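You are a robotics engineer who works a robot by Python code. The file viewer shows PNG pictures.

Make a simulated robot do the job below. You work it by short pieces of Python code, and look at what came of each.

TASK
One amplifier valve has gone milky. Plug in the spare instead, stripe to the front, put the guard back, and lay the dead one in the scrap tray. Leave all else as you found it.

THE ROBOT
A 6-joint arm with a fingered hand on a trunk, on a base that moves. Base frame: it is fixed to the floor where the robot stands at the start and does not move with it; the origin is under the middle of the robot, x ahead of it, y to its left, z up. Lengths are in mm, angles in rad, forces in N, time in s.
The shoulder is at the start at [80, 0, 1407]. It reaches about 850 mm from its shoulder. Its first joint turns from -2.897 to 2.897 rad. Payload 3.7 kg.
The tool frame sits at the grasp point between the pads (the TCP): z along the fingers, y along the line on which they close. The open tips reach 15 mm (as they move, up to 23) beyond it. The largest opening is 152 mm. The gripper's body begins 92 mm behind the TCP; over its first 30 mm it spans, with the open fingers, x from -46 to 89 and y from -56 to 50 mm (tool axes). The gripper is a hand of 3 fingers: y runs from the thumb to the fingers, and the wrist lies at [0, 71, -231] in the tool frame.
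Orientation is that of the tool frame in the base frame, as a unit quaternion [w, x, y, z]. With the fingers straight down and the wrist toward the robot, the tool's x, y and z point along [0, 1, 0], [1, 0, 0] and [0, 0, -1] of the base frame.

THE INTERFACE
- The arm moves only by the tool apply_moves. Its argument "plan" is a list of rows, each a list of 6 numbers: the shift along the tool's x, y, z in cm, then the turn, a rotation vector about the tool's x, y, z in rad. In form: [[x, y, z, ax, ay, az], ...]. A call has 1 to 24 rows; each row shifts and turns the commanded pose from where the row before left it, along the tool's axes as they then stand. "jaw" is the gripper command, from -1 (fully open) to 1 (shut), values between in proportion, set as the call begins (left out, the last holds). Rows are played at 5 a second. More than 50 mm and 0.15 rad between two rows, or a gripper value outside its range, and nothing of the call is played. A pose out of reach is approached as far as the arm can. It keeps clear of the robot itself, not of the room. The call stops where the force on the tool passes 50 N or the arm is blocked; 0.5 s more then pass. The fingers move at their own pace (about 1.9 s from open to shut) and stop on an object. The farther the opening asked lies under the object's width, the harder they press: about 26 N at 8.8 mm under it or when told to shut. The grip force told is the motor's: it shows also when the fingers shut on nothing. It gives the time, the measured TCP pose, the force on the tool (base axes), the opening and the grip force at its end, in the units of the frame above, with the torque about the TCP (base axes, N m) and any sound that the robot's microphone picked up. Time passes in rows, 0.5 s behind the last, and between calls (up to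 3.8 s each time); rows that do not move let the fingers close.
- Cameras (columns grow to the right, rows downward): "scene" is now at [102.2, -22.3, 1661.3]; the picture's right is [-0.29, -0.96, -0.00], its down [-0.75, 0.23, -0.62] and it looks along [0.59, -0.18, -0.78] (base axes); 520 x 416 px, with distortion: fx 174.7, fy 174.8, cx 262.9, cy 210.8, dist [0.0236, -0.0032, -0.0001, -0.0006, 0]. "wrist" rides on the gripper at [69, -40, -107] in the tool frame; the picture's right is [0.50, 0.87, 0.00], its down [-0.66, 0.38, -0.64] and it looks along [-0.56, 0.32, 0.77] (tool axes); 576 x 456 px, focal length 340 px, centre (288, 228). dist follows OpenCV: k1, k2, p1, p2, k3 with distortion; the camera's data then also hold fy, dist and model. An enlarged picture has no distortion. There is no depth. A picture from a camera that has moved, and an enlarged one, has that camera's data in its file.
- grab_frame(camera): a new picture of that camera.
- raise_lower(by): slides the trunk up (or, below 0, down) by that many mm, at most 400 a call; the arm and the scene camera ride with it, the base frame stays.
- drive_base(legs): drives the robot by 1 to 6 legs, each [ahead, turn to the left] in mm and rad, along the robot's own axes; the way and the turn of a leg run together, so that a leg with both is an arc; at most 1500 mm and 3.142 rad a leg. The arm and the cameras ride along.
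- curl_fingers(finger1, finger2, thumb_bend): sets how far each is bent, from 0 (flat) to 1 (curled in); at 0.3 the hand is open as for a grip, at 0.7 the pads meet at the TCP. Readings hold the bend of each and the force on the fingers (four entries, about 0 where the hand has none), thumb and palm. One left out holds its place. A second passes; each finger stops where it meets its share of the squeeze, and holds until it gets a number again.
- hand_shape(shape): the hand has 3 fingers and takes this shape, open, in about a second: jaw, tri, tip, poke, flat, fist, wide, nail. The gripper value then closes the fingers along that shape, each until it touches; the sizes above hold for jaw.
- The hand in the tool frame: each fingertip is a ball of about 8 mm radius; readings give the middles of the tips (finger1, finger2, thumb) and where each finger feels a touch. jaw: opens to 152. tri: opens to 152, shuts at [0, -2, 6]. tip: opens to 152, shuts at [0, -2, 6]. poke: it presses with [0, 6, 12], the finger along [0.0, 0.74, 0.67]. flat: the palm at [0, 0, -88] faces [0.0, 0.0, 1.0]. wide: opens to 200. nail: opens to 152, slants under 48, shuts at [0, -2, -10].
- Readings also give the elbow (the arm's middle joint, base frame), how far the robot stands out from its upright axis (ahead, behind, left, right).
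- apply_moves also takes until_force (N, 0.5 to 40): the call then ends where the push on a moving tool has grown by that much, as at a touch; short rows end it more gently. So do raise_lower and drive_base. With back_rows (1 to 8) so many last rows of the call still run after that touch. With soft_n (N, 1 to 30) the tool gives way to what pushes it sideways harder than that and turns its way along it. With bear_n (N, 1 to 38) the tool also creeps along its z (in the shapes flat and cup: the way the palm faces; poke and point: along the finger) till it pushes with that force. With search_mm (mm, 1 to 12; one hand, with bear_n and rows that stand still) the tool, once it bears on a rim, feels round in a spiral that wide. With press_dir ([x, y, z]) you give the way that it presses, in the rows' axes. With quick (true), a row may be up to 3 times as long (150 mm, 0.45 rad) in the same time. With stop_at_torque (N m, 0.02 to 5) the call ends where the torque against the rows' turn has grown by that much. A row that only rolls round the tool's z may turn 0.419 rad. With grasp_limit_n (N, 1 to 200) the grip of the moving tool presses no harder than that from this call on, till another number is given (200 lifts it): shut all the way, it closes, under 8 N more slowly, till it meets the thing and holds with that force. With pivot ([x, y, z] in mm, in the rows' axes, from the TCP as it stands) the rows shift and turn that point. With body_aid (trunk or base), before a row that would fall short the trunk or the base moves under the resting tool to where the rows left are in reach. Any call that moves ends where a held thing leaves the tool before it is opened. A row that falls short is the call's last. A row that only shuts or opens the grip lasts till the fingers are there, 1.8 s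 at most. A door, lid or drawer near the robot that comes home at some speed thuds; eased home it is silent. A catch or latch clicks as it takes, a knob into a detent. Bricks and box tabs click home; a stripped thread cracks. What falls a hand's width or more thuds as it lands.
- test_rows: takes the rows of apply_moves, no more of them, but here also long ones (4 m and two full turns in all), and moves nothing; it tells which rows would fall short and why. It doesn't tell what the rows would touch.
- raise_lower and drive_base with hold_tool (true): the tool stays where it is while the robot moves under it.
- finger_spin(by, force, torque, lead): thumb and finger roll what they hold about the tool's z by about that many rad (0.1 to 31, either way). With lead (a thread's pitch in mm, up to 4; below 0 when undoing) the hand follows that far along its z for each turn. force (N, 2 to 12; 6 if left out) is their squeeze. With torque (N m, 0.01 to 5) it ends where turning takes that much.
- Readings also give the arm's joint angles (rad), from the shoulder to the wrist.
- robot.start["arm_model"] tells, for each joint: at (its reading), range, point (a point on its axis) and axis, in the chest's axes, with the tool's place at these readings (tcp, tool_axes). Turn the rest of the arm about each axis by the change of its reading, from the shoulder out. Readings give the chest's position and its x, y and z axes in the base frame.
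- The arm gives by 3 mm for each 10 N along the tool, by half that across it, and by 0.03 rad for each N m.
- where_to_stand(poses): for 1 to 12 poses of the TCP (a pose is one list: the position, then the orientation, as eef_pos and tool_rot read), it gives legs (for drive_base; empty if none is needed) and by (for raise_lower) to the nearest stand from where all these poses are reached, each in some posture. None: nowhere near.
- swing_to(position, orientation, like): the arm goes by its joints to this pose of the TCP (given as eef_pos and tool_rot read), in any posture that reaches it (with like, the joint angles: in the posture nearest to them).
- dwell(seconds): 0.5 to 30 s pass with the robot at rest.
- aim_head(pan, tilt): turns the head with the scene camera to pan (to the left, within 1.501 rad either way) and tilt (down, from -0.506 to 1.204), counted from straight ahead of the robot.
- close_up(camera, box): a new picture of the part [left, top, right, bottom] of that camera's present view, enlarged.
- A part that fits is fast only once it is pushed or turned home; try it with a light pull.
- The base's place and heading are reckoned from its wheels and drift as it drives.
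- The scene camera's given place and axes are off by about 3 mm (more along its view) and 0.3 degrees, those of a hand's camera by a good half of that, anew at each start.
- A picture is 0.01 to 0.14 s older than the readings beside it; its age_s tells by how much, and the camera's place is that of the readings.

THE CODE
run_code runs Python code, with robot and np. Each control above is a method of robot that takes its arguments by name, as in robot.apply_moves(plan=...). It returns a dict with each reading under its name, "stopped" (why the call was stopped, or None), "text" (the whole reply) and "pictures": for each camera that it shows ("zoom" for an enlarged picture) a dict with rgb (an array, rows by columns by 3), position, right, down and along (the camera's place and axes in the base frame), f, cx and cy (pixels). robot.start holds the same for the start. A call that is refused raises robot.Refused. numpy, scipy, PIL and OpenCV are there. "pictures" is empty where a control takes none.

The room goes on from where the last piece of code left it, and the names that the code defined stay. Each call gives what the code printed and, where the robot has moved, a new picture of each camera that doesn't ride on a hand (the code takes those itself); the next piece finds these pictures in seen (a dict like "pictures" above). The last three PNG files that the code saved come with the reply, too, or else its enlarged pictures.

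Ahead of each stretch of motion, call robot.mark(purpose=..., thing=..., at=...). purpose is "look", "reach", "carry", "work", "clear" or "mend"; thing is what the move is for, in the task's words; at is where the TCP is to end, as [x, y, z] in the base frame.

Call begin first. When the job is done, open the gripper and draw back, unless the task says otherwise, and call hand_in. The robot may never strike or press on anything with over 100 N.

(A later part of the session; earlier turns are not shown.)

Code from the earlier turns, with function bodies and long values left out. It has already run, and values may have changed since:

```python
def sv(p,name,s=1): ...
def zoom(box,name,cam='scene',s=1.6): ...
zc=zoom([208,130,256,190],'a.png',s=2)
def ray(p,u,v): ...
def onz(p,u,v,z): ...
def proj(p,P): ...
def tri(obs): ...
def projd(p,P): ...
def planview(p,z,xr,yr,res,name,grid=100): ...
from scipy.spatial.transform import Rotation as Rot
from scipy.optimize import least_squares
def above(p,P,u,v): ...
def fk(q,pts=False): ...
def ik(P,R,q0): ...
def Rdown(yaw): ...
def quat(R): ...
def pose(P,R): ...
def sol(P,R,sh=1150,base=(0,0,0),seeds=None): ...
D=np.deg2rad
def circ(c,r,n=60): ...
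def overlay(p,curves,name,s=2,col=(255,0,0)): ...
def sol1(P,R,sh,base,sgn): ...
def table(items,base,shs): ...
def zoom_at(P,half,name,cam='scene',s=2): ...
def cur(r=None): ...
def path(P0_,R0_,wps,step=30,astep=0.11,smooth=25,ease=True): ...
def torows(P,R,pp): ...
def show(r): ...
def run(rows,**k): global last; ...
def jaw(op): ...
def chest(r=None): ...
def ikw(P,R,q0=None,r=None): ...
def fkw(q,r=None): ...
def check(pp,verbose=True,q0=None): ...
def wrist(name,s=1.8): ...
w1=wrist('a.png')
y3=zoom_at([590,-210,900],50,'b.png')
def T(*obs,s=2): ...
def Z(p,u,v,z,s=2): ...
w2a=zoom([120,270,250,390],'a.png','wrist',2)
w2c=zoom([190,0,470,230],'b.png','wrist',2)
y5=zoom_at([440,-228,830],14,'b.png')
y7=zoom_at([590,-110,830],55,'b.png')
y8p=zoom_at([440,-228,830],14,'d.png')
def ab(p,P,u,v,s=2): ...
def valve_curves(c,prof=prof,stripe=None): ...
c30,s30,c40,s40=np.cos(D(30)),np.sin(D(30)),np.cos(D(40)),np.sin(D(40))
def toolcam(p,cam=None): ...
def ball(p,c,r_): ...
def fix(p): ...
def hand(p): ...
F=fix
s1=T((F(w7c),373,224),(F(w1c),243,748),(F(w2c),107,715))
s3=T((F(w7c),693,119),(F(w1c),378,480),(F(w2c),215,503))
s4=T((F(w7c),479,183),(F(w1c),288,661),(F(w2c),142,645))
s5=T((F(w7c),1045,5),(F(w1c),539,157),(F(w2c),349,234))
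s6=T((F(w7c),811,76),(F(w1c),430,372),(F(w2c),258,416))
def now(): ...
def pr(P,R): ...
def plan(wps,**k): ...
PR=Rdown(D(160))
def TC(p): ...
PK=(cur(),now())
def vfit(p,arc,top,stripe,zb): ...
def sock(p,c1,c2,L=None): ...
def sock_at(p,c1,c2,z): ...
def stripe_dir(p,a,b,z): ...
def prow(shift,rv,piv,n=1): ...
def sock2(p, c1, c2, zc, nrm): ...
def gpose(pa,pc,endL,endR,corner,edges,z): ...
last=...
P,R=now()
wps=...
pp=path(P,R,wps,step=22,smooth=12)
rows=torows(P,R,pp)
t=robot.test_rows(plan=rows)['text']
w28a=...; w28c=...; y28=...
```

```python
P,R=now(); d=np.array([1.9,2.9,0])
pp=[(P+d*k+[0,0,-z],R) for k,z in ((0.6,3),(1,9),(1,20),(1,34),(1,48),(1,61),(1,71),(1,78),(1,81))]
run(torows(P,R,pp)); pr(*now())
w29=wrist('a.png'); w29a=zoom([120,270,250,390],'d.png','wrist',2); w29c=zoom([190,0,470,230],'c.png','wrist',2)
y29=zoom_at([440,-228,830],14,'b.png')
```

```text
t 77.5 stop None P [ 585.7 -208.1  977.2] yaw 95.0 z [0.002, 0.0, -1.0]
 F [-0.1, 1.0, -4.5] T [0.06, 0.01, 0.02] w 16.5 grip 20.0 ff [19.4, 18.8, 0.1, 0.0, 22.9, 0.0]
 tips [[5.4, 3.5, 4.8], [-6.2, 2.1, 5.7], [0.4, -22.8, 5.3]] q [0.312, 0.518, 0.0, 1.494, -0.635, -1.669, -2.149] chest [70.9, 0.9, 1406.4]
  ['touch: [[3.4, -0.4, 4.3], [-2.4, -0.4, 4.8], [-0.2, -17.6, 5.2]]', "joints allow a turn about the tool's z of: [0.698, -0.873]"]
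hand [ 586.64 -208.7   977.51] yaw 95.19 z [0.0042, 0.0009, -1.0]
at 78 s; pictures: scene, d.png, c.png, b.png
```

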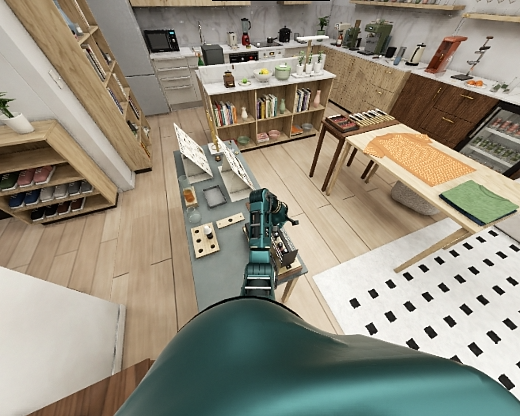

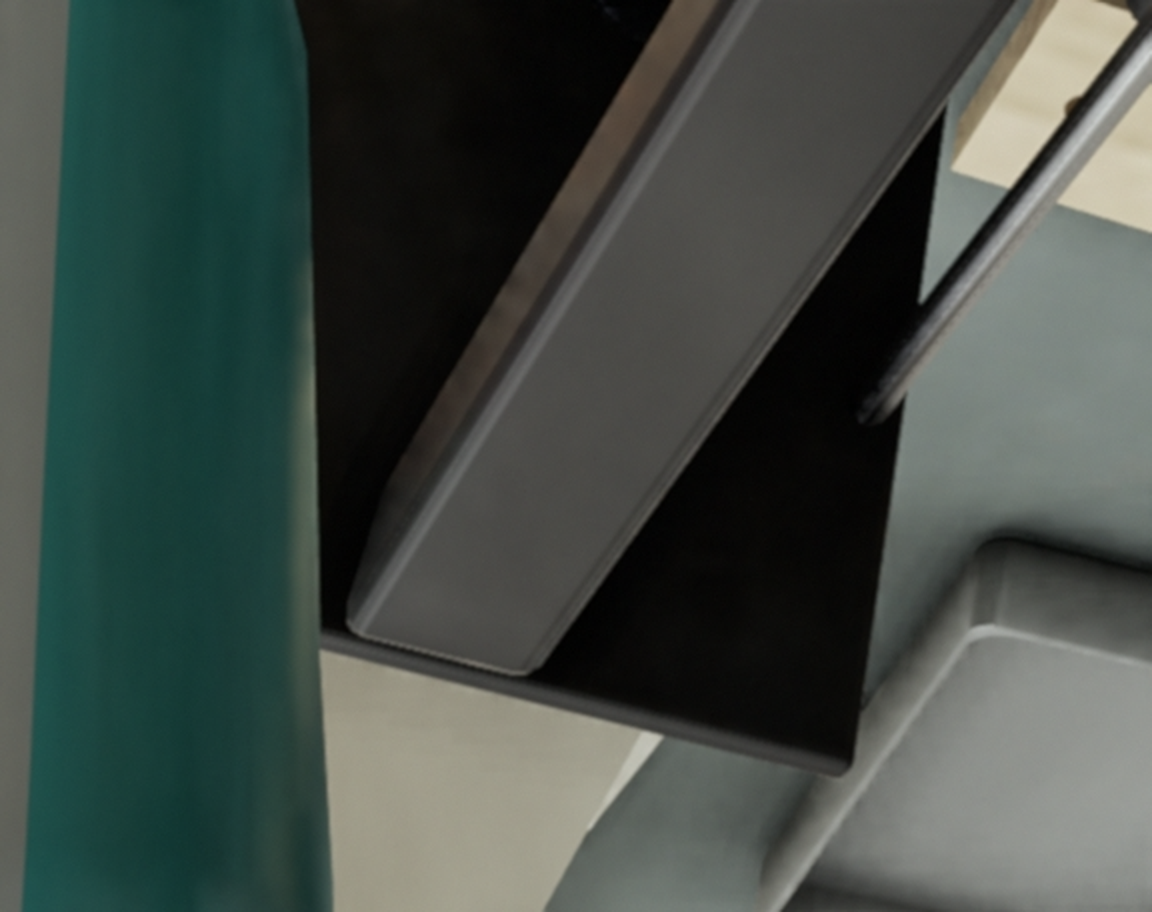

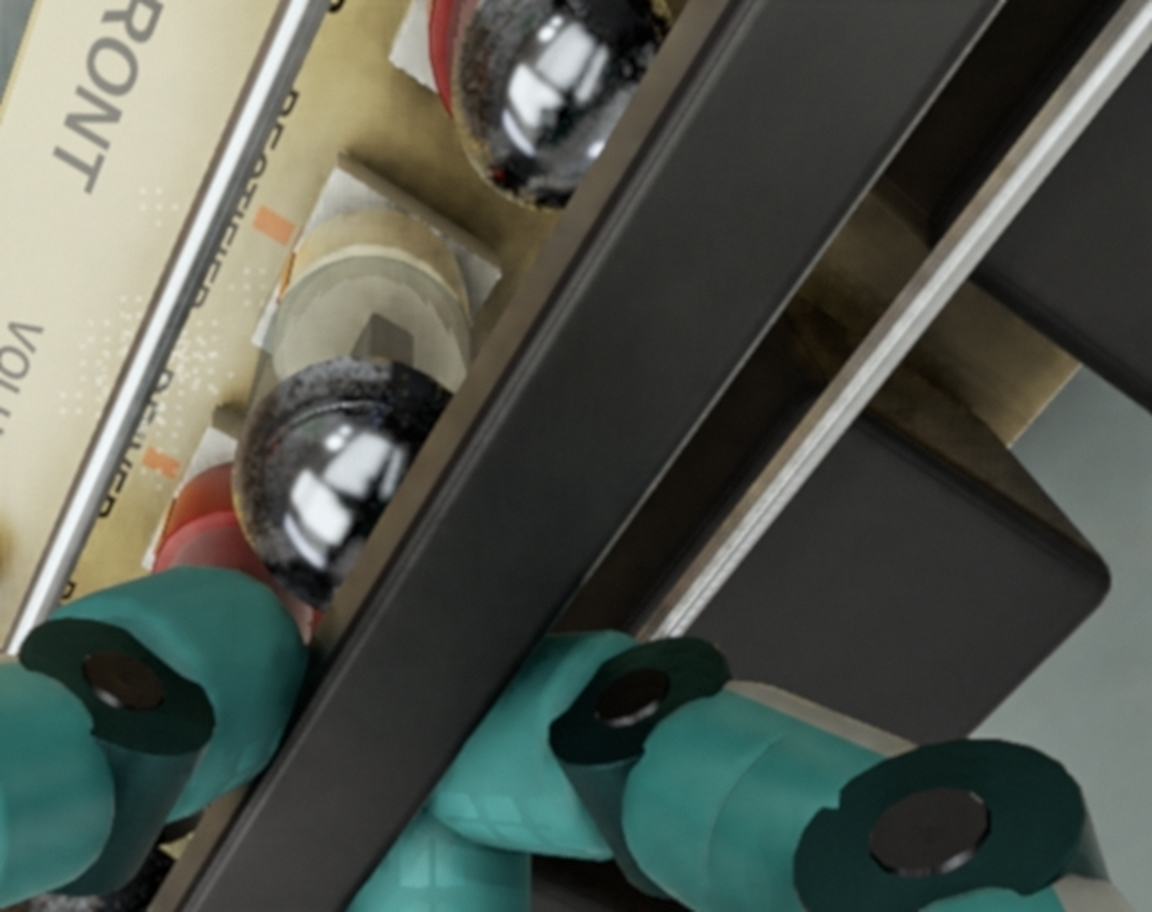

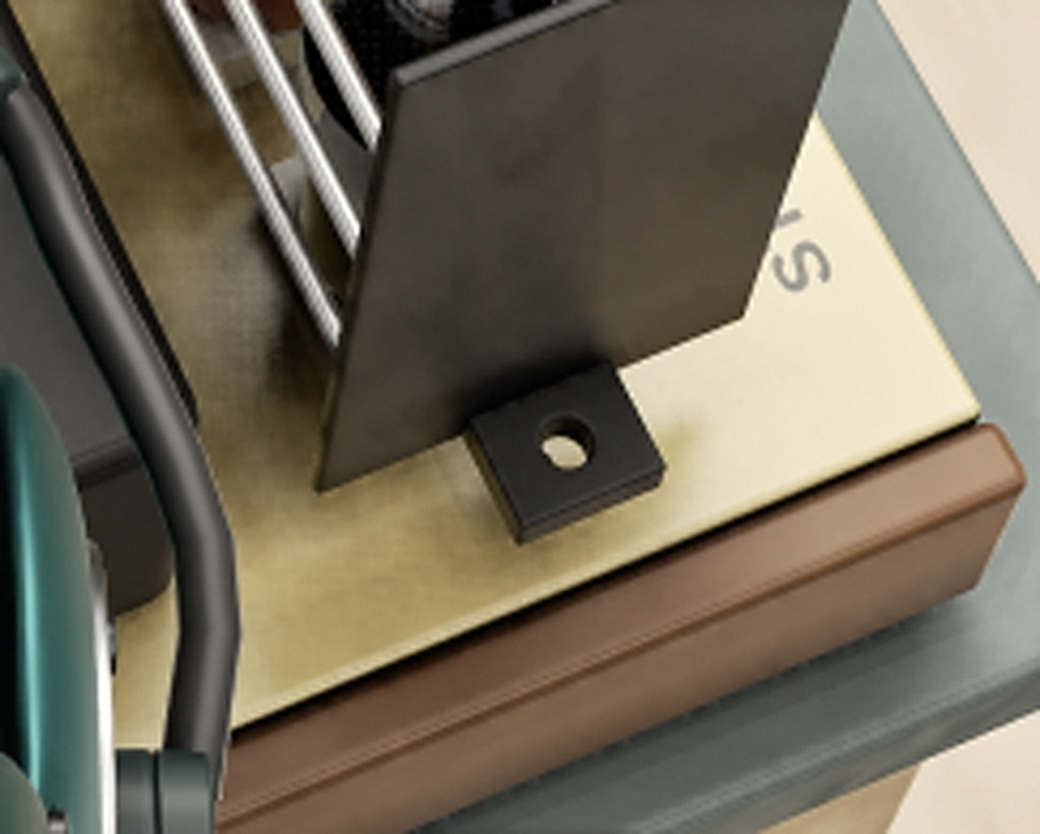

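```python
SC=[s5,s6,s3,s4]
def camfix(ps,pc,picks):
    q=F(pc); d=np.mean([np.r_[S[:2],829.3]-Z(q,u,v,829.3) for S,(u,v) in zip(SC,picks)],0); print('cam shift',d)
    out=[]
    for p in ps:
        r_=F(p); r_['position']=r_['position']+d; out.append(r_)
    return out
ra,rc=camfix([w2a,w2c],w2c,[(349,234),(258,416),(215,503),(142,645)])
Mw=[Z(ra,387,698,958),Z(ra,563,745,958),Z(ra,876,846,958),Z(ra,896,487,925)]
Ml=[(Z(rc,1106,0,958),Z(rc,405,911,958)),(Z(rc,1151,100,925),Z(rc,497,911,925)),(Z(rc,372,0,925),Z(rc,118,545,925))]
Ms=[Z(y5,287,533,818),Z(y5,709,366,818),Z(y5,537,487,824),Z(y5,373,128,958)]
gu=np.array([np.cos(D(5.2)),np.sin(D(5.2)),0]); GC=np.array([589.2,-217.8,958.]); 
def px(p,X):
    u,v=projd(p,np.array([X])); return np.array([(u[0]+0.5)*2-0.5,(v[0]+0.5)*2-0.5])
def gfit(ca,cc,ys,pw,pl,ps,dz0):
    def tf(x,X): return GC+x[:3]+Rot.from_rotvec(x[3:]).apply(X-GC)
    def f(x):
        r_=[]
        for X,p in zip(Mw,pw): r_+=list((px(ca,tf(x,X))-p)/3)
        for (A,B),pts in zip(Ml,pl):
            a,b=px(cc,tf(x,A)),px(cc,tf(x,B)); n=np.array([-(b-a)[1],(b-a)[0]]); n/=np.linalg.norm(n)
            r_+=[(np.array(p)-a)@n/3 for p in pts]
        for X,p in zip(Ms,ps): r_+=list((px(ys,tf(x,X))-p)/1.5)
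        return np.array(r_)
    s=least_squares(f,[0,0,dz0,0,0,0],x_scale=[1,1,1,.01,.01,.01]); x=s.x
    print('shift',x[:3],'rot deg',np.degrees(x[3:]),'res',s.fun.round(1))
    for sg in (-1,1):
        H=GC+sg*144.5*gu+[0,0,-140]; print(' hole',sg,tf(x,H)-H)
    return x
print(y5['cx'],y29['cx'],y5['cy'],y29['cy'],y5['f'],y29['f'])
ca,cc=camfix([w29a,w29c],w29c,[(337,168),(250,342),(210,426),(142,563)])
x=gfit(ca,cc,y5,[(348,626),(535,674),(851,774),(866,421)],[[(1000,0),(343,911)],[(1151,12),(668,632)],[(306,0),(20,640)]],[(319,492),(743,317),(568,440),(395,71)],21)
```

```text
cam shift [ 0.1  -0.36  0.  ]
-132.3 -132.3 -680.0 -680.0 2846.9 2846.9
cam shift [0.98 0.86 0.  ]
shift [-1.6   0.23 21.12] rot deg [-0.62  0.13  0.21] res [ 1.8  0.5 -1.1  0.2 -0.7  0.6  1.5 -0.5  2.3 -0.4 -1.9 -1.7 -2.4  0.3
 -2.9 -0.9  1.1  0.3  1.1  1.1 -0.1 -0.3]
 hole -1 [-1.87 -1.82 21.61]
 hole 1 [-1.98 -0.75 20.65]
at 78 s; pictures: none, as the robot has not moved
```

```python
print(Z(y5,568,440,845.6))
P,R=now(); d=np.array([1.7,1.6,0]); R2=Rot.from_rotvec([0,0,D(-0.25)]).as_matrix()@R
pp=[(P+d+[0,0,-1],R2),(P+d+[0,0,-2],R2)]+[(P+d+[0,0,-z],R2) for z in np.arange(4,26.1,1.7)]
run(torows(P,R,pp),until_force=5.5); pr(*now())
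w30a=zoom([120,270,250,390],'d.png','wrist',2); w30c=zoom([190,0,470,230],'c.png','wrist',2)
y30=zoom_at([440,-228,830],14,'b.png')
```

```text
[ 432.39 -228.85  845.6 ]
t 81.5 stop stopped in row 16: the force on the tool changed by as much as was asked; the commanded pose now lies on the row's line, as far along as the tool got P [ 587.2 -207.1  955.1] yaw 95.0 z [0.002, 0.0, -1.0]
 F [0.2, 0.3, -2.2] T [0.05, 0.02, -0.01] w 17.0 grip 19.8 ff [18.9, 18.9, 0.1, 0.0, 23.6, 0.0]
 tips [[5.4, 3.5, 4.8], [-6.2, 2.1, 5.7], [0.4, -22.8, 5.3]] q [0.309, 0.503, 0.0, 1.438, -0.634, -1.613, -2.103] chest [70.7, 0.9, 1406.4]
  ['touch: [[3.6, 0.1, 4.8], [-3.0, 0.0, 5.2], [-0.5, -17.8, 4.6]]', "joints allow a turn about the tool's z of: [0.698, -0.873]", "stopped in row 16: the force on the tool changed by as much as was asked; the commanded pose now lies on the row's line, as far along as the tool got"]
hand [ 588.41 -206.62  957.09] yaw 95.20 z [0.0048, 0.0016, -1.0]
at 81 s; pictures: scene, d.png, c.png, b.png
```

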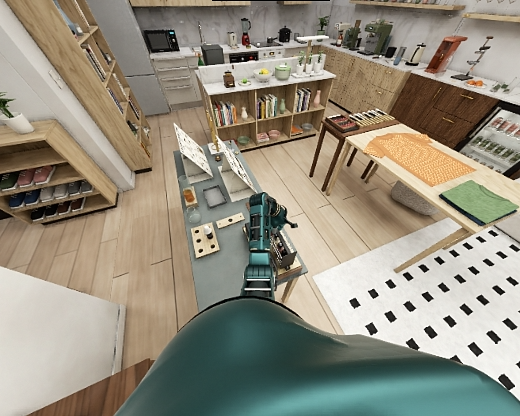

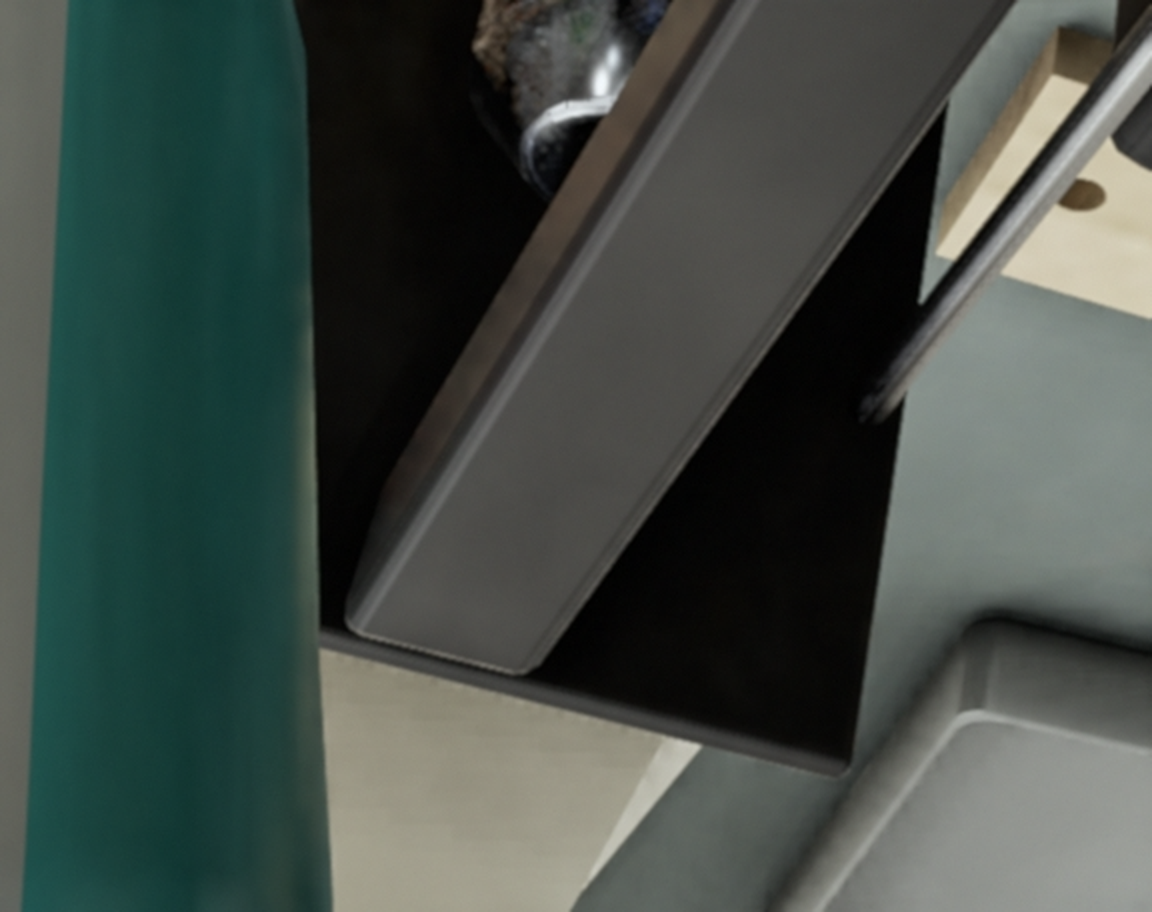

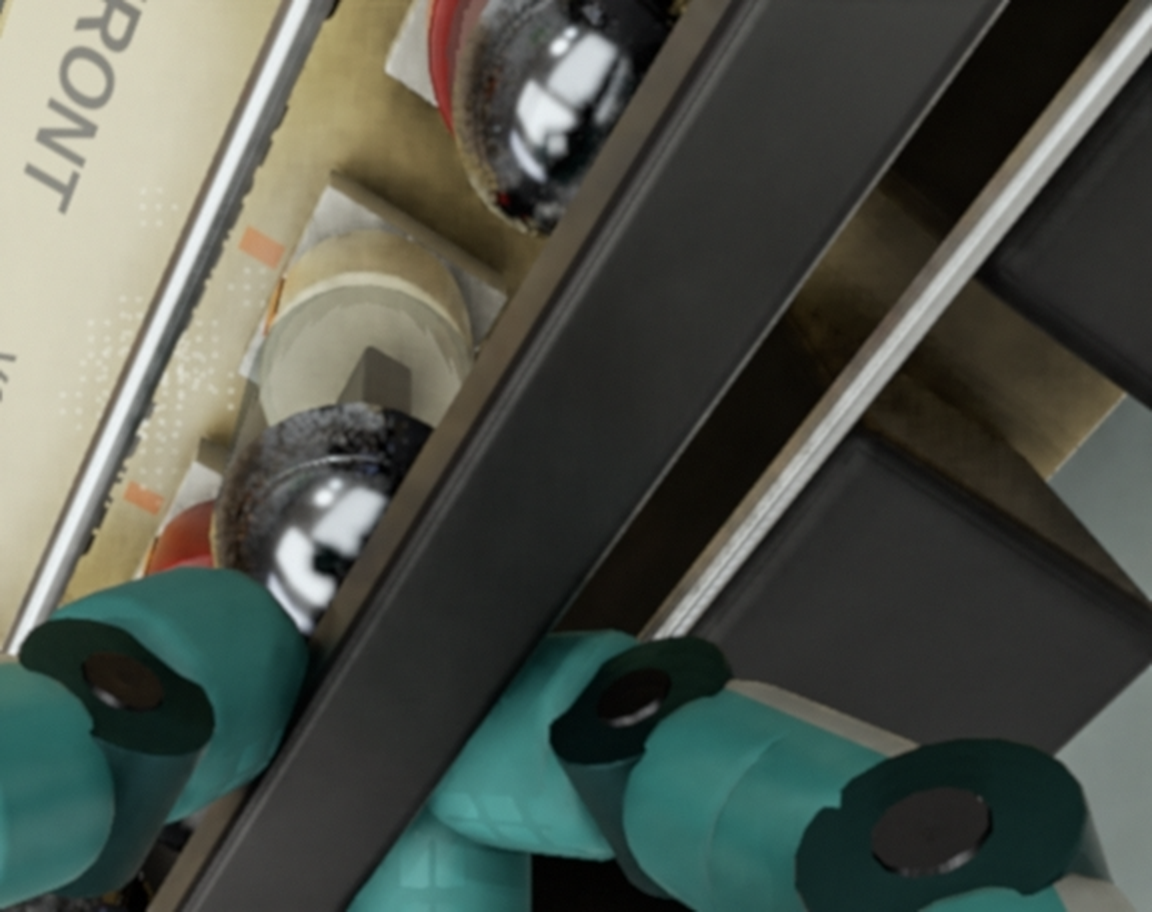

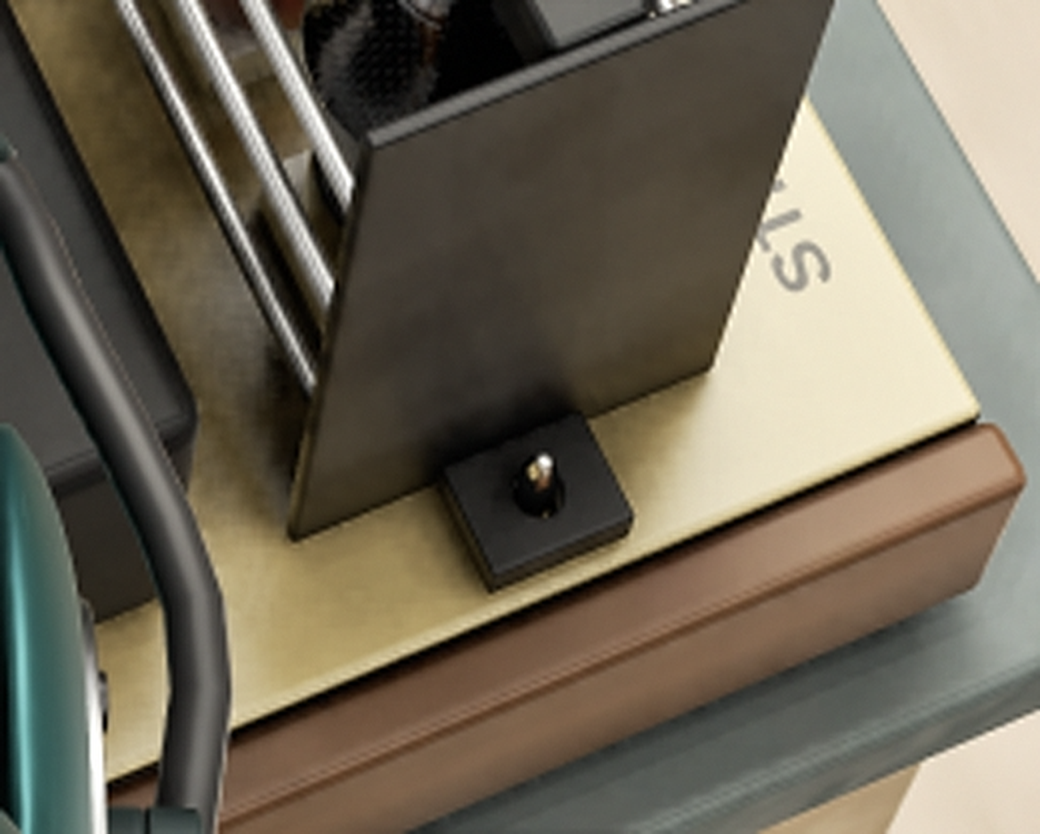

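```python
robot.mark(purpose='clear',thing='guard',at=[587,-207,1000])
run([[0]*6],jaw=jaw(50))
w31a=zoom([120,270,250,390],'d.png','wrist',2)
y31=zoom_at([1060,20,790],45,'a.png'); y31b=zoom_at([1070,56,770],18,'b.png')
sv(w1,'e.png',2)
tr=zoom_at([440,-228,830],14,'c.png')
sv(y31,'a.png',2); sv(y31b,'b.png',2); sv(w31a,'d.png',2)
```

```text
t 83.3 stop None P [ 587.2 -207.2  955. ] yaw 95.0 z [0.004, -0.002, -1.0]
 F [0.8, -0.4, -0.4] T [-0.02, -0.06, 0.0] w 52.3 grip 0.1 ff [0.1, 0.0, 0.0, 0.0, 0.0, 0.1]
 tips [[29.0, 17.0, 6.1], [-28.3, 16.7, 6.5], [-0.6, -35.1, 5.6]] q [0.309, 0.503, 0.0, 1.436, -0.635, -1.611, -2.101] chest [69.3, -0.5, 1406.8]
  ['mean force: [-0.36, -0.16, -0.36]', "joints allow a turn about the tool's z of: [0.698, -0.873]"]
at 83 s; pictures: scene, a.png, b.png, d.png
```

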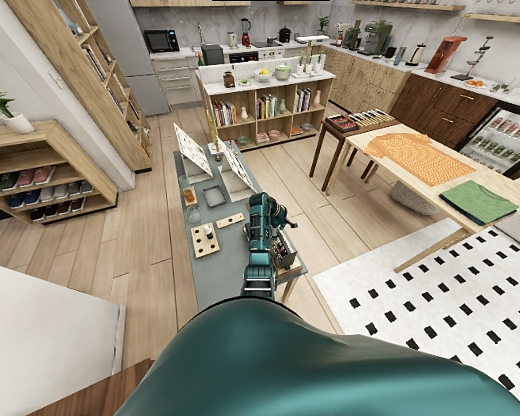

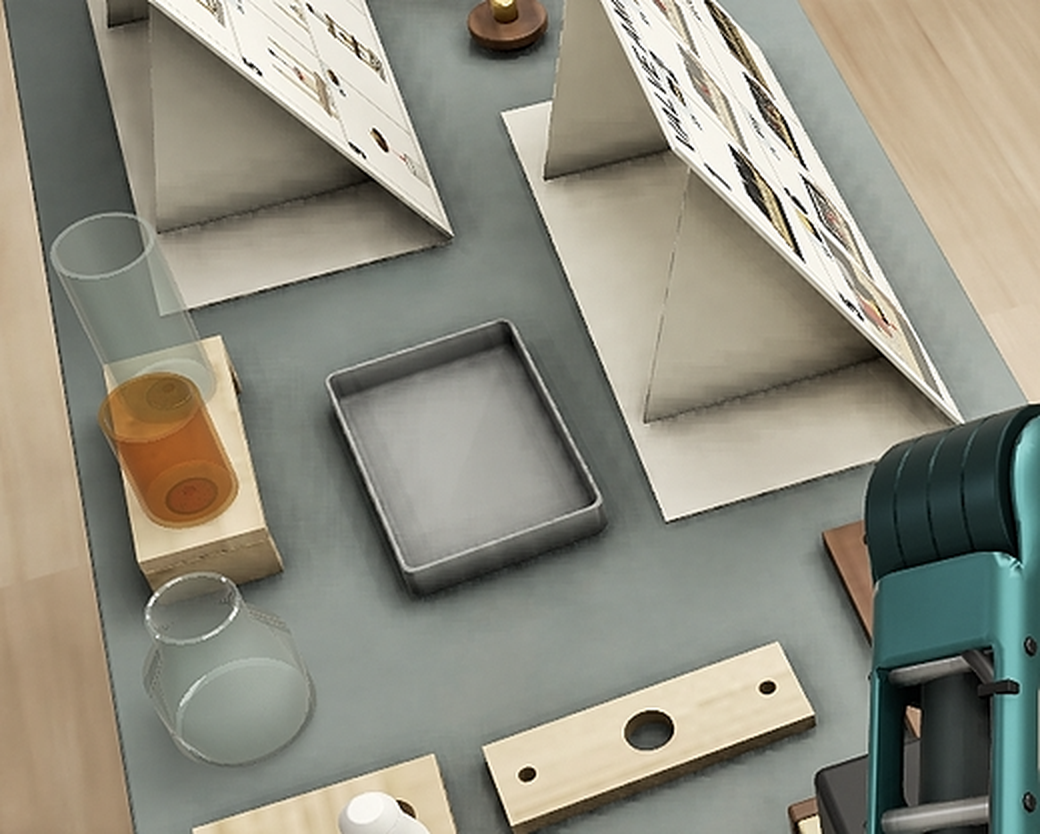

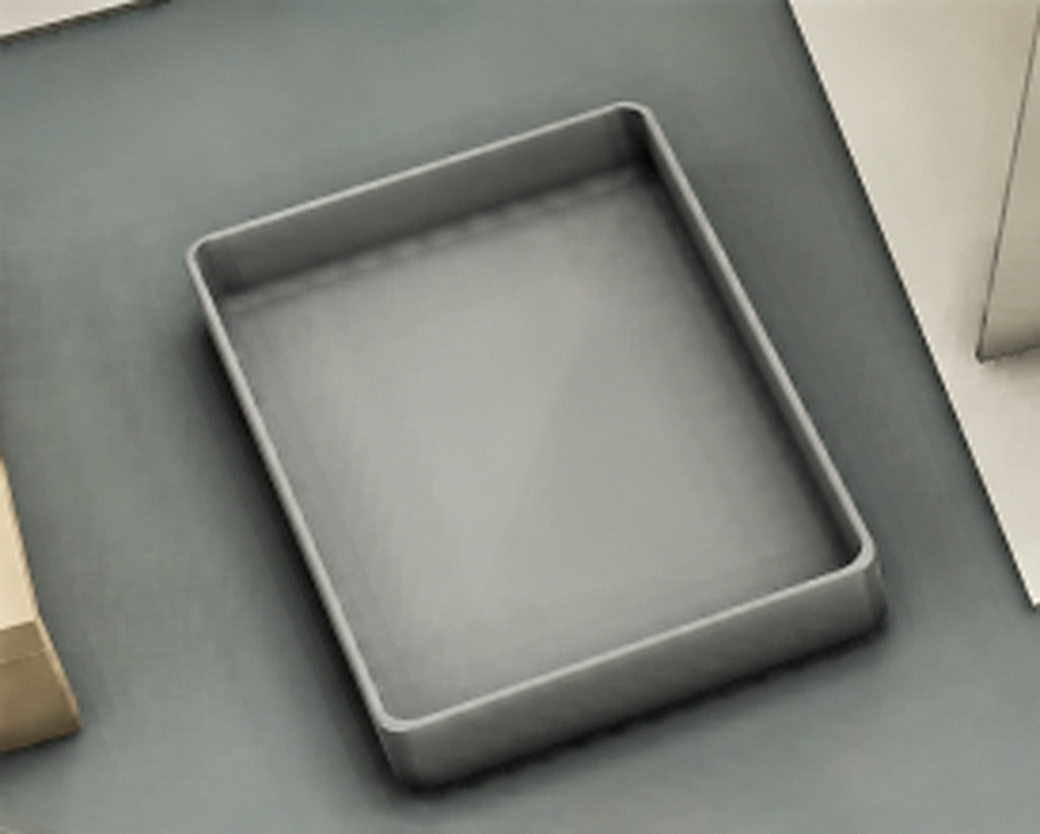

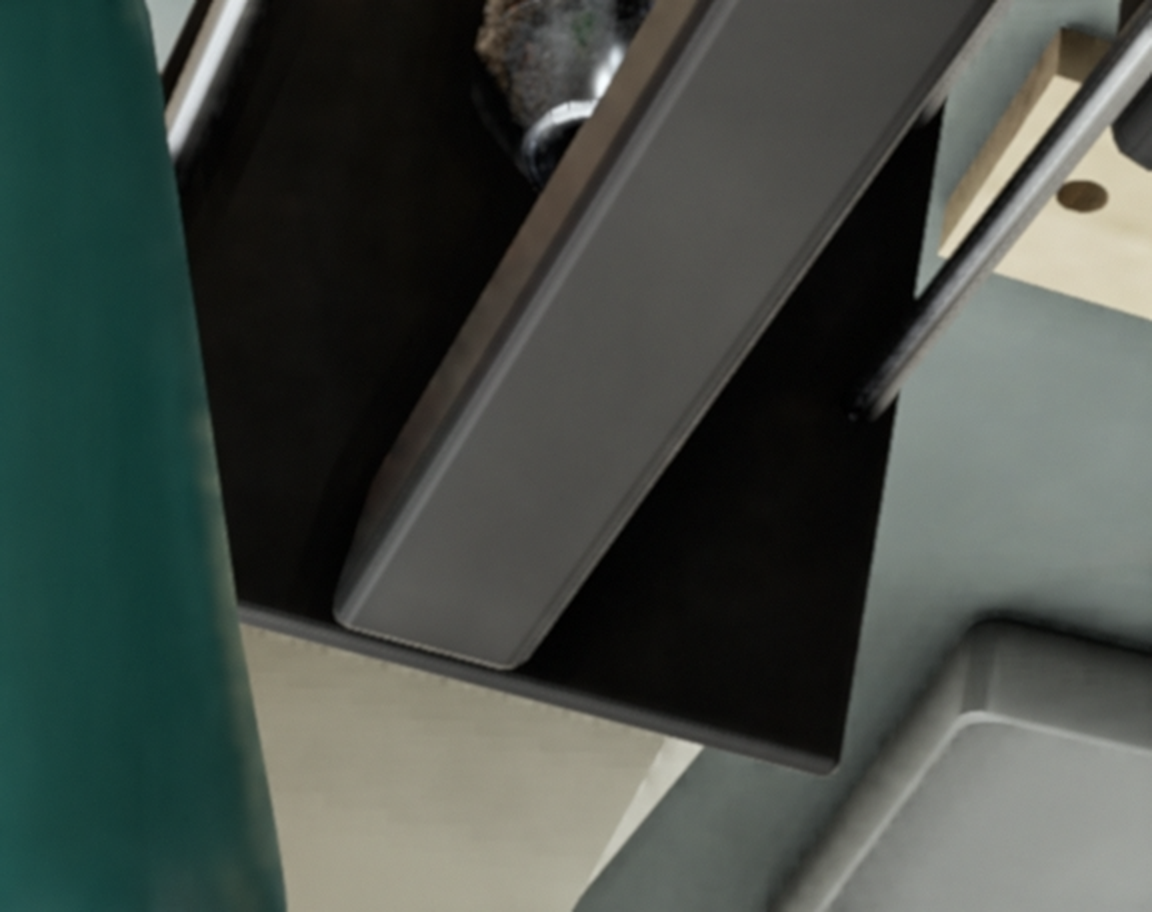

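```python
ZT=761
b=Z(y31b,412,787,ZT); t=ab(y31b,b,390,727); print('rim',b,t)
b=Z(y31b,885,620,ZT); t=ab(y31b,b,872,556); print('rim',b,t); zr=t[2]
TR=np.array([Z(y31b,u,v,zr) for u,v in [(384,735),(880,560),(640,96),(182,248)]]); print(TR,TR.mean(0))
print('card base',Z(y31,666,522,ZT),Z(y31,501,113,ZT),Z(y31,965,420,ZT))
cb=Z(y31,644,423,ZT+2); print('strut',cb)
print('card top',); T((y31,671,148),(zc,497,455))
w1k=w1; print(tri([(y31,671/2,148/2),(F(w1),228/1.8,487/1.8)]))
print('card2',Z(y31,160,316,ZT),Z(y31,453,238,ZT))
fl=Z(y31,243,710,ZT); print('flask',fl,ab(y31,fl,193,607))
print('stand',[Z(y31,u,v,ZT) for u,v in [(283,571),(155,602)]])
g1=Z(y31,195,493,ZT+40); print('glass',g1,ab(y31,g1,153,408)); g2=Z(y31,170,392,ZT+40); print(g2,ab(y31,g2,103,246))
print('plate',[Z(y31,u,v,ZT+11) for u,v in [(483,747),(779,642),(815,712),(511,826)]])
print('table',Z(y7,1022,660,ZT),Z(y31,800,2,ZT),Z(y31,1039,400,ZT),Z(y31,8,2,ZT),Z(y31,132,830,ZT))
print('hole check',Z(y31,373,812,878))
```

```text
rim [974.26  97.09 761.  ] [974.27  97.01 782.51]
rim [993.   -15.66 761.  ] [993.01 -16.28 783.47]
[[ 971.41   98.44  783.47]
 [ 991.22  -17.85  783.47]
 [1164.42   13.5   783.47]
 [1143.14  128.6   783.47]] [1067.55   55.67  783.47]
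card base [987.39 -49.6  761.  ] [1400.57   -9.95  761.  ] [1015.88 -240.83  761.  ]
strut [1069.07  -51.72  763.  ]
card top
[1014.55  -92.91 1004.53] [[1.2, -0.3], [-1.4, 0.3]]
(array([2222.83, -191.56,  -50.23]), [array([ 5.8, 35.6]), array([-8.9, 15. ])])
card2 [1256.3   228.47  761.  ] [1277.01   39.01  761.  ]
flask [920.11 197.28 761.  ] [920.48 196.   850.  ]
stand [array([1014.97,  168.91,  761.  ]), array([1012.79,  240.46,  761.  ])]
glass [1051.28  204.    801.  ] [1051.13  204.58  870.1 ]
[1138.72  214.22  801.  ] [1138.84  213.73  913.96]
plate [array([848.56,  73.82, 772.  ]), array([871.71, -92.65, 772.  ]), array([ 819.2 , -100.71,  772.  ]), array([794.3 ,  66.61, 772.  ])]
table [ 408.85 -338.34  761.  ] [1467.62 -241.73  761.  ] [1018.97 -289.38  761.  ] [1640.63  323.66  761.  ] [857.58 257.76 761.  ]
hole check [746.16 115.47 878.  ]
at 83 s; pictures: none, as the robot has not moved
```

```python
def Rlay(psi,th,top='f1'):
    z=np.array([np.sin(th)*np.cos(psi),np.sin(th)*np.sin(psi),-np.cos(th)]); u=np.array([np.cos(th)*np.cos(psi),np.cos(th)*np.sin(psi),np.sin(th)]); v=np.cross(z,u)
    y={'f1':0.5*u+c30*v,'th':-u,'f2':0.5*u-c30*v}[top]
    return np.stack([np.cross(y,z),y,z],1)
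def solall(P,R,sh,base):
    c,s=np.cos(base[2]),np.sin(base[2]); Rb=np.array([[c,-s,0],[s,c,0],[0,0,1]]); o=np.array([base[0],base[1],sh])
    Pl=Rb.T@(np.array(P,float)-o); Rl=Rb.T@R; out=[]
    for q5 in (-2.2,-0.8,0.8,2.2):
        for q6 in (-1,0.5):
            for q7 in (-2,0,2):
                q,e=ik(Pl,Rl,[-np.arctan2(Pl[1],Pl[0]-80),0.7,0,1.0,q5,q6,q7])
                if e<1 and not any(np.abs(q-o_[0]).max()<0.05 for o_ in out):
                    pts=fk(q,True)[2]; out.append((q,(Rb@pts[2]+o).round(),(Rb@pts[4]+o).round()))
    return out
print(last['stands out'])
for top in ('f1','th'):
    for psi in (20,32):
        for sh in (1180,1280):
            print(top,psi,sh)
            for o_ in solall([1038,42,822],Rlay(D(psi),D(63),top),sh,(860,-625,D(88))): print('   ',*o_)
```

```text
[584.0, 268.0, 304.0, 304.0]
f1 20 1180
    [ 0.    0.54  0.    1.36 -0.33 -1.08  1.91] [ 871. -339.  906.] [881. -80. 958.]
f1 20 1280
    [ 0.    0.54  0.    0.99 -0.44 -0.73  2.09] [ 871. -340. 1005.] [881. -80. 958.]
    [ 0.    0.54  0.    0.99  2.7   0.73 -1.05] [ 871. -340. 1005.] [881. -80. 958.]
f1 32 1180
    [ 0.07  0.46  0.    1.51 -0.09 -1.09  1.61] [ 882. -364.  889.] [ 910. -110.  958.]
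f1 32 1280
    [ 0.07  0.43  0.    1.17 -0.12 -0.73  1.66] [ 882. -371.  985.] [ 910. -110.  958.]
th 20 1180
    [-0.13  0.76  0.    0.58 -1.85 -1.38 -1.28] [ 838. -285.  958.] [815. -39. 864.]
th 20 1280
th 32 1180
    [-0.09  0.52  0.    1.04 -1.83 -1.09 -1.44] [ 851. -345.  902.] [837. -84. 864.]
th 32 1280
at 83 s; pictures: none, as the robot has not moved
```

```python
print(PK[0][0],PK[1][0])
DP=np.array([758.3,117.6]); P,R=now()
wps=[(P+[0,0,42],R),([640,-120,1020],Rdown(D(112))),([DP[0],DP[1],1012],PR)]
pp=path(P,R,wps,step=34,astep=0.12,smooth=18); check(pp); rows=torows(P,R,pp); t=robot.test_rows(plan=rows)['text']; print(len(rows),t)
if 'every row' in t:
    robot.mark(purpose='reach',thing='milky valve',at=[DP[0],DP[1],873])
    run(rows); pr(*now())
    w32b=zoom([190,20,400,230],'b.png','wrist',2); y32=zoom_at([590,-210,880],45,'a.png')
```

```text
[757.8 116.6 873.1] [758.52 116.05 874.33]
[ 588. -207.  971.] [ 0.31  0.52  0.    1.47 -0.64 -1.65 -2.13] 0.0 [ 339.  -60. 1127.]
[ 591. -203.  994.] [ 0.3   0.54  0.    1.52 -0.64 -1.71 -2.17] 0.0 [ 346.  -60. 1132.]
[ 603. -182. 1005.] [ 0.25  0.56  0.    1.53 -0.63 -1.72 -2.21] 0.0 [ 353.  -52. 1136.]
[ 619. -156. 1011.] [ 0.19  0.58  0.    1.52 -0.62 -1.71 -2.24] 0.0 [ 361.  -41. 1140.]
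[ 634. -130. 1017.] [ 0.14  0.6   0.    1.51 -0.61 -1.7  -2.27] 0.0 [ 369.  -30. 1145.]
[ 649. -103. 1019.] [ 0.08  0.62  0.    1.48 -0.59 -1.68 -2.29] 0.0 [ 375.  -19. 1149.]
[ 662.  -75. 1018.] [ 0.03  0.64  0.    1.44 -0.57 -1.64 -2.31] 0.0 [ 380.   -7. 1153.]
[ 676.  -47. 1018.] [-0.02  0.66  0.    1.39 -0.55 -1.59 -2.34] 0.0 [ 386.    4. 1158.]
[ 690.  -20. 1017.] [-0.07  0.69  0.    1.34 -0.53 -1.54 -2.36] 0.0 [ 392.   16. 1165.]
[ 704.    8. 1016.] [-0.11  0.72  0.    1.26 -0.5  -1.49 -2.38] 0.0 [ 399.   27. 1173.]
[ 718.   36. 1015.] [-0.15  0.76  0.    1.18 -0.48 -1.42 -2.41] 0.0 [ 407.   39. 1184.]
[ 731.   64. 1014.] [-0.19  0.81  0.    1.08 -0.45 -1.35 -2.43] 0.0 [ 416.   51. 1197.]
[ 745.   91. 1013.] [-0.22  0.87  0.    0.95 -0.43 -1.26 -2.46] 0.0 [ 426.   63. 1213.]
[ 754.  109. 1012.] [-0.25  0.92  0.    0.85 -0.42 -1.2  -2.48] 0.0 [ 433.   71. 1227.]
[ 758.  118. 1012.] [-0.26  0.94  0.    0.79 -0.41 -1.16 -2.48] 0.0 [ 436.   75. 1235.]
15 every row is in reach
fingertips at the last pose, as now bent (base frame): [[734.0, 95.0, 1003.0], [754.0, 149.0, 1003.0], [792.0, 105.0, 1003.0]]
t 87.0 stop None P [ 759.3  116.9 1009.2] yaw 159.6 z [-0.006, -0.002, -1.0]
 F [-0.3, 0.3, -0.5] T [0.01, -0.03, 0.0] w 52.2 grip 0.1 ff [0.1, 0.1, 0.0, 0.0, 0.0, 0.0]
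 tips [[29.0, 17.0, 6.1], [-28.3, 16.7, 6.5], [-0.6, -35.1, 5.6]] q [-0.253, 0.955, 0.0, 0.757, -0.415, -1.15, -2.475] chest [69.3, -0.5, 1406.8]
  ["joints allow a turn about the tool's z of: [0.349, -0.349]"]
hand [ 760.08  115.66 1011.32] yaw 159.70 z [-0.008, -0.0011, -1.0]
at 87 s; pictures: scene, b.png, a.png
```

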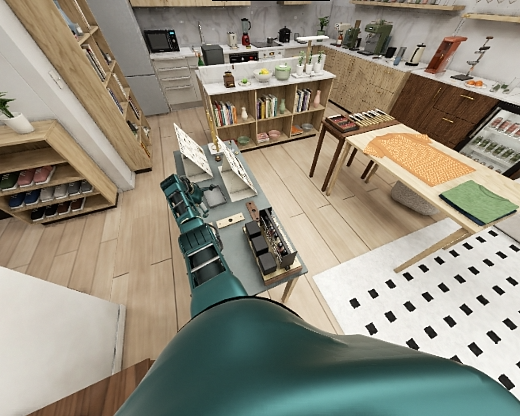

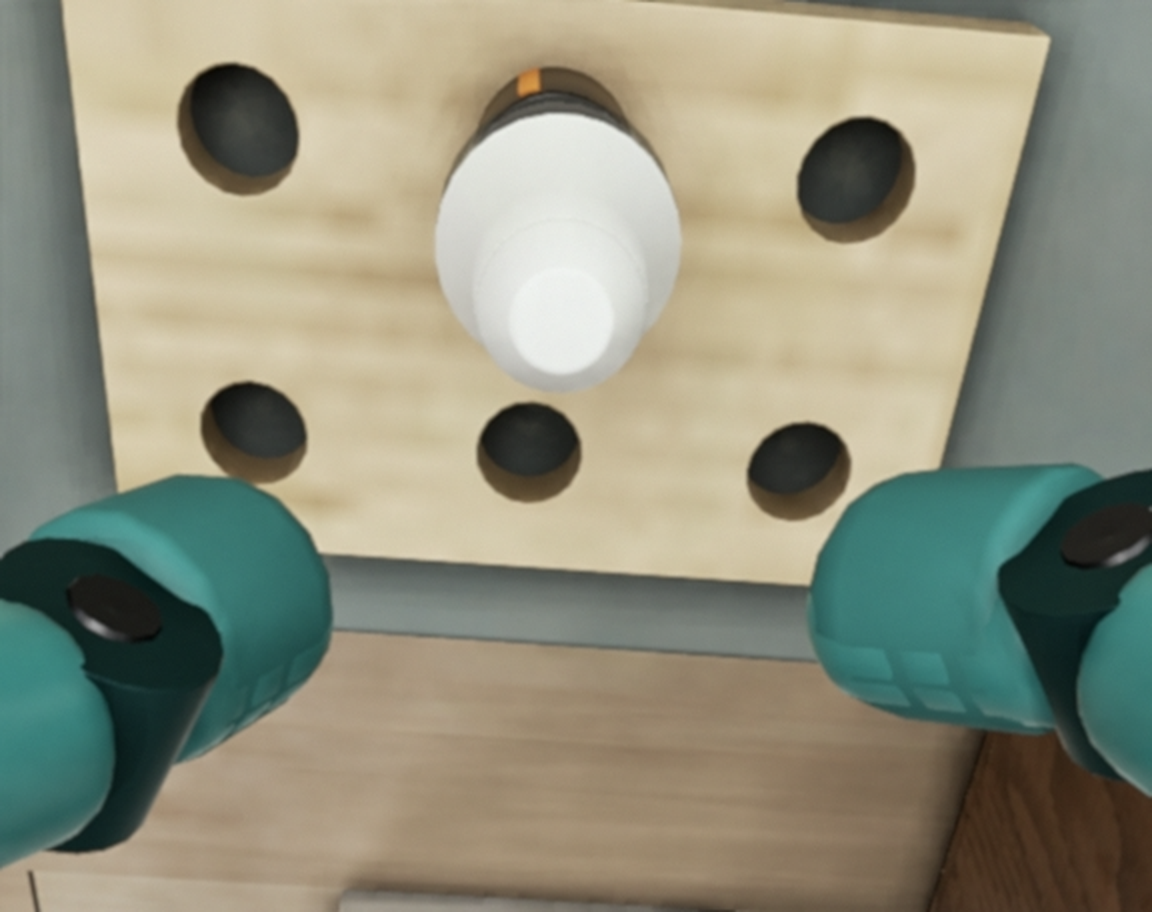

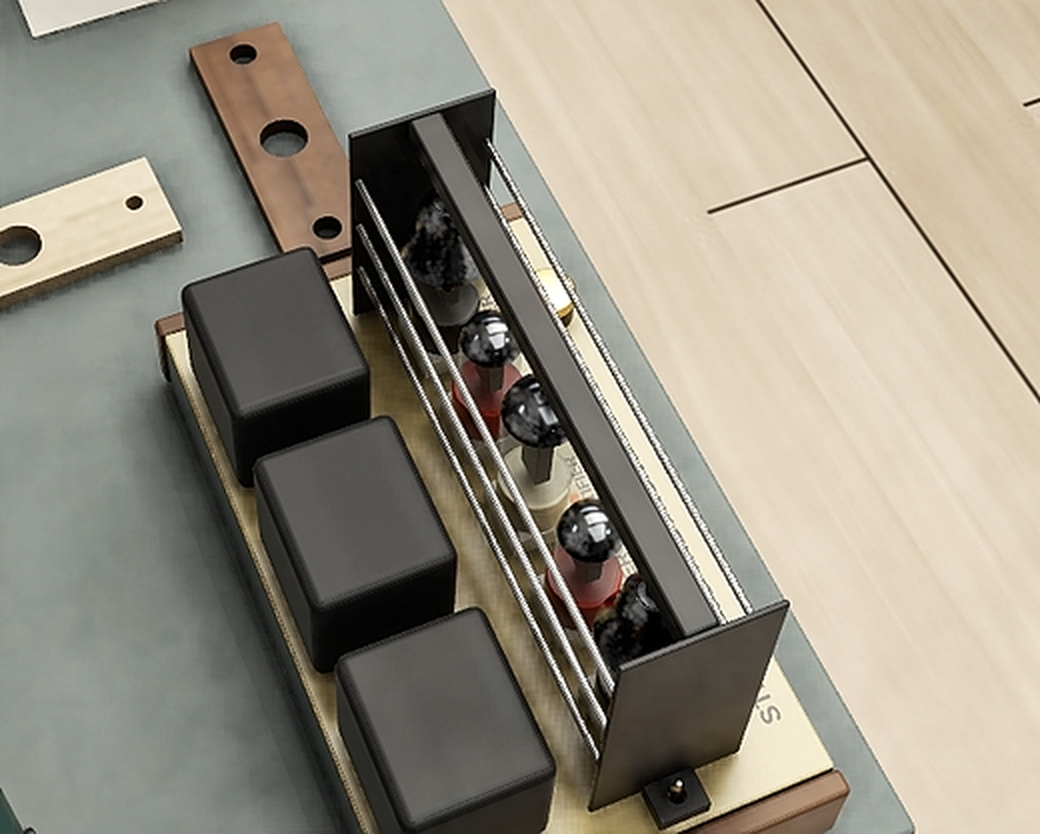

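```python
print(Z(F(w32b),561,320,878))
last=robot.raise_lower(by=-137); show(last); pr(*now())
w33b=zoom([190,50,400,260],'b.png','wrist',2)
```

```text
[758.61 116.71 878.  ]
t 89.1 stop None P [758.2 115.6 874.3] yaw 159.6 z [-0.006, -0.002, -1.0]
 F [-0.4, -0.3, -0.7] T [-0.02, 0.0, 0.01] w 52.2 grip 0.1 ff [0.0, 0.0, 0.0, 0.0, 0.0, 0.0]
 tips [[29.0, 17.0, 6.1], [-28.3, 16.7, 6.5], [-0.6, -35.1, 5.6]] q [-0.251, 0.956, 0.0, 0.745, -0.417, -1.14, -2.47] chest [69.8, 0.2, 1272.9]
hand [759.33 116.53 873.37] yaw 159.63 z [-0.0064, -0.0015, -1.0]
at 89 s; pictures: scene, b.png
```

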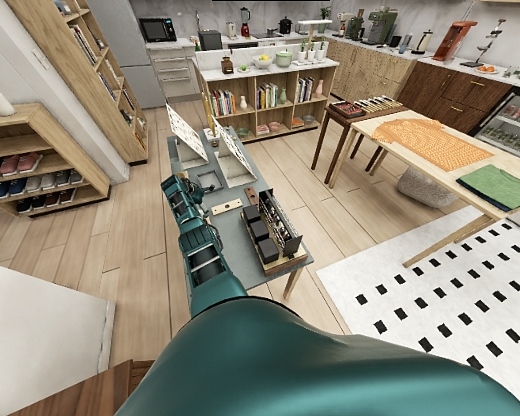

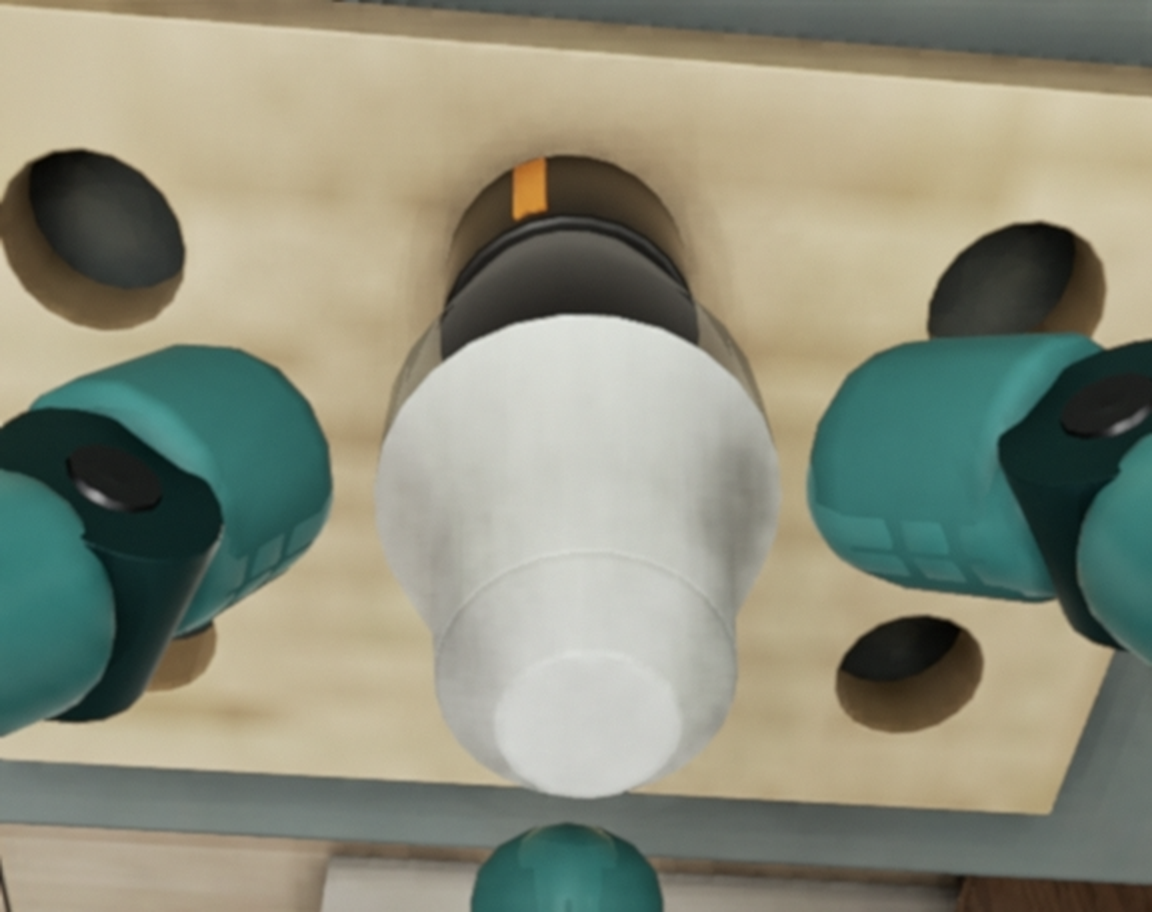

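```python
run([[0]*6],jaw=1,grasp_limit_n=20)
if last['grip_force']<12: last=robot.dwell(seconds=0.6); show(last)
w34b=zoom([190,50,400,260],'b.png','wrist',2)
P,R=now()
wps=[(P+[0,0,40],R),([745,95,1030],Rdown(D(160))),([722,40,1175],Rdown(D(160)))]
pp=path(P,R,wps,step=30,smooth=20); check(pp); rows=torows(P,R,pp); t=robot.test_rows(plan=rows)['text']; print(len(rows),t)
```

```text
t 90.8 stop None P [759.5 115.9 872.2] yaw 159.6 z [-0.006, -0.002, -1.0]
 F [-0.2, 0.6, -1.0] T [0.01, -0.03, 0.03] w 26.6 grip 13.9 ff [8.8, 8.0, 0.1, 0.0, 8.1, 0.0]
 tips [[17.3, 10.3, 6.1], [-19.1, 10.7, 4.8], [-0.1, -20.1, 4.7]] q [-0.251, 0.956, 0.0, 0.744, -0.417, -1.14, -2.47] chest [70.3, 0.3, 1272.8]
  ['mean force: [0.11, 0.06, 0.12]', 'touch: [[12.0, 7.3, 5.7], [-13.6, 8.7, 5.4], [-1.0, -13.8, 6.0]]', "joints allow a turn about the tool's z of: [0.349, -0.349]"]
[759. 116. 886.] [-0.25  0.95  0.    0.8  -0.41 -1.19 -2.49] 0.0 [ 439.   75. 1103.]
[758. 115. 910.] [-0.25  0.96  0.    0.88 -0.39 -1.27 -2.53] 0.0 [ 441.   75. 1106.]
[756. 112. 937.] [-0.25  0.97  0.    0.97 -0.38 -1.35 -2.57] 0.0 [ 442.   74. 1108.]
[753. 107. 965.] [-0.24  0.98  0.    1.05 -0.37 -1.44 -2.61] 0.0 [ 444.   72. 1111.]
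[749. 102. 992.] [-0.23  1.    0.    1.12 -0.36 -1.51 -2.65] 0.0 [ 448.   71. 1117.]
[ 746.   97. 1020.] [-0.22  1.03  0.    1.17 -0.36 -1.58 -2.69] 0.0 [ 453.   69. 1126.]
[ 742.   89. 1046.] [-0.21  1.06  0.    1.21 -0.35 -1.65 -2.72] 0.0 [ 458.   66. 1136.]
[ 738.   79. 1072.] [-0.19  1.09  0.    1.25 -0.34 -1.71 -2.76] 0.0 [ 463.   62. 1146.]
[ 734.   69. 1098.] [-0.18  1.13  0.    1.27 -0.34 -1.76 -2.79] 0.0 [ 469.   58. 1159.]
[ 730.   59. 1124.] [-0.16  1.17  0.    1.29 -0.33 -1.82 -2.82] 0.0 [ 474.   53. 1173.]
[ 726.   49. 1150.] [-0.14  1.22  0.    1.29 -0.32 -1.86 -2.85] 0.0 [ 480.   48. 1189.]
[ 723.   43. 1167.] [-0.13  1.26  0.    1.29 -0.32 -1.89 -2.87] 0.0 [ 483.   44. 1200.]
[ 722.   40. 1175.] [-0.12  1.27  0.    1.29 -0.32 -1.9  -2.87] 0.0 [ 484.   42. 1206.]
13 every row is in reach
fingertips at the last pose, as now bent (base frame): [[706.0, 27.0, 1168.0], [717.0, 61.0, 1169.0], [739.0, 33.0, 1169.0]]
at 91 s; pictures: scene, b.png
```

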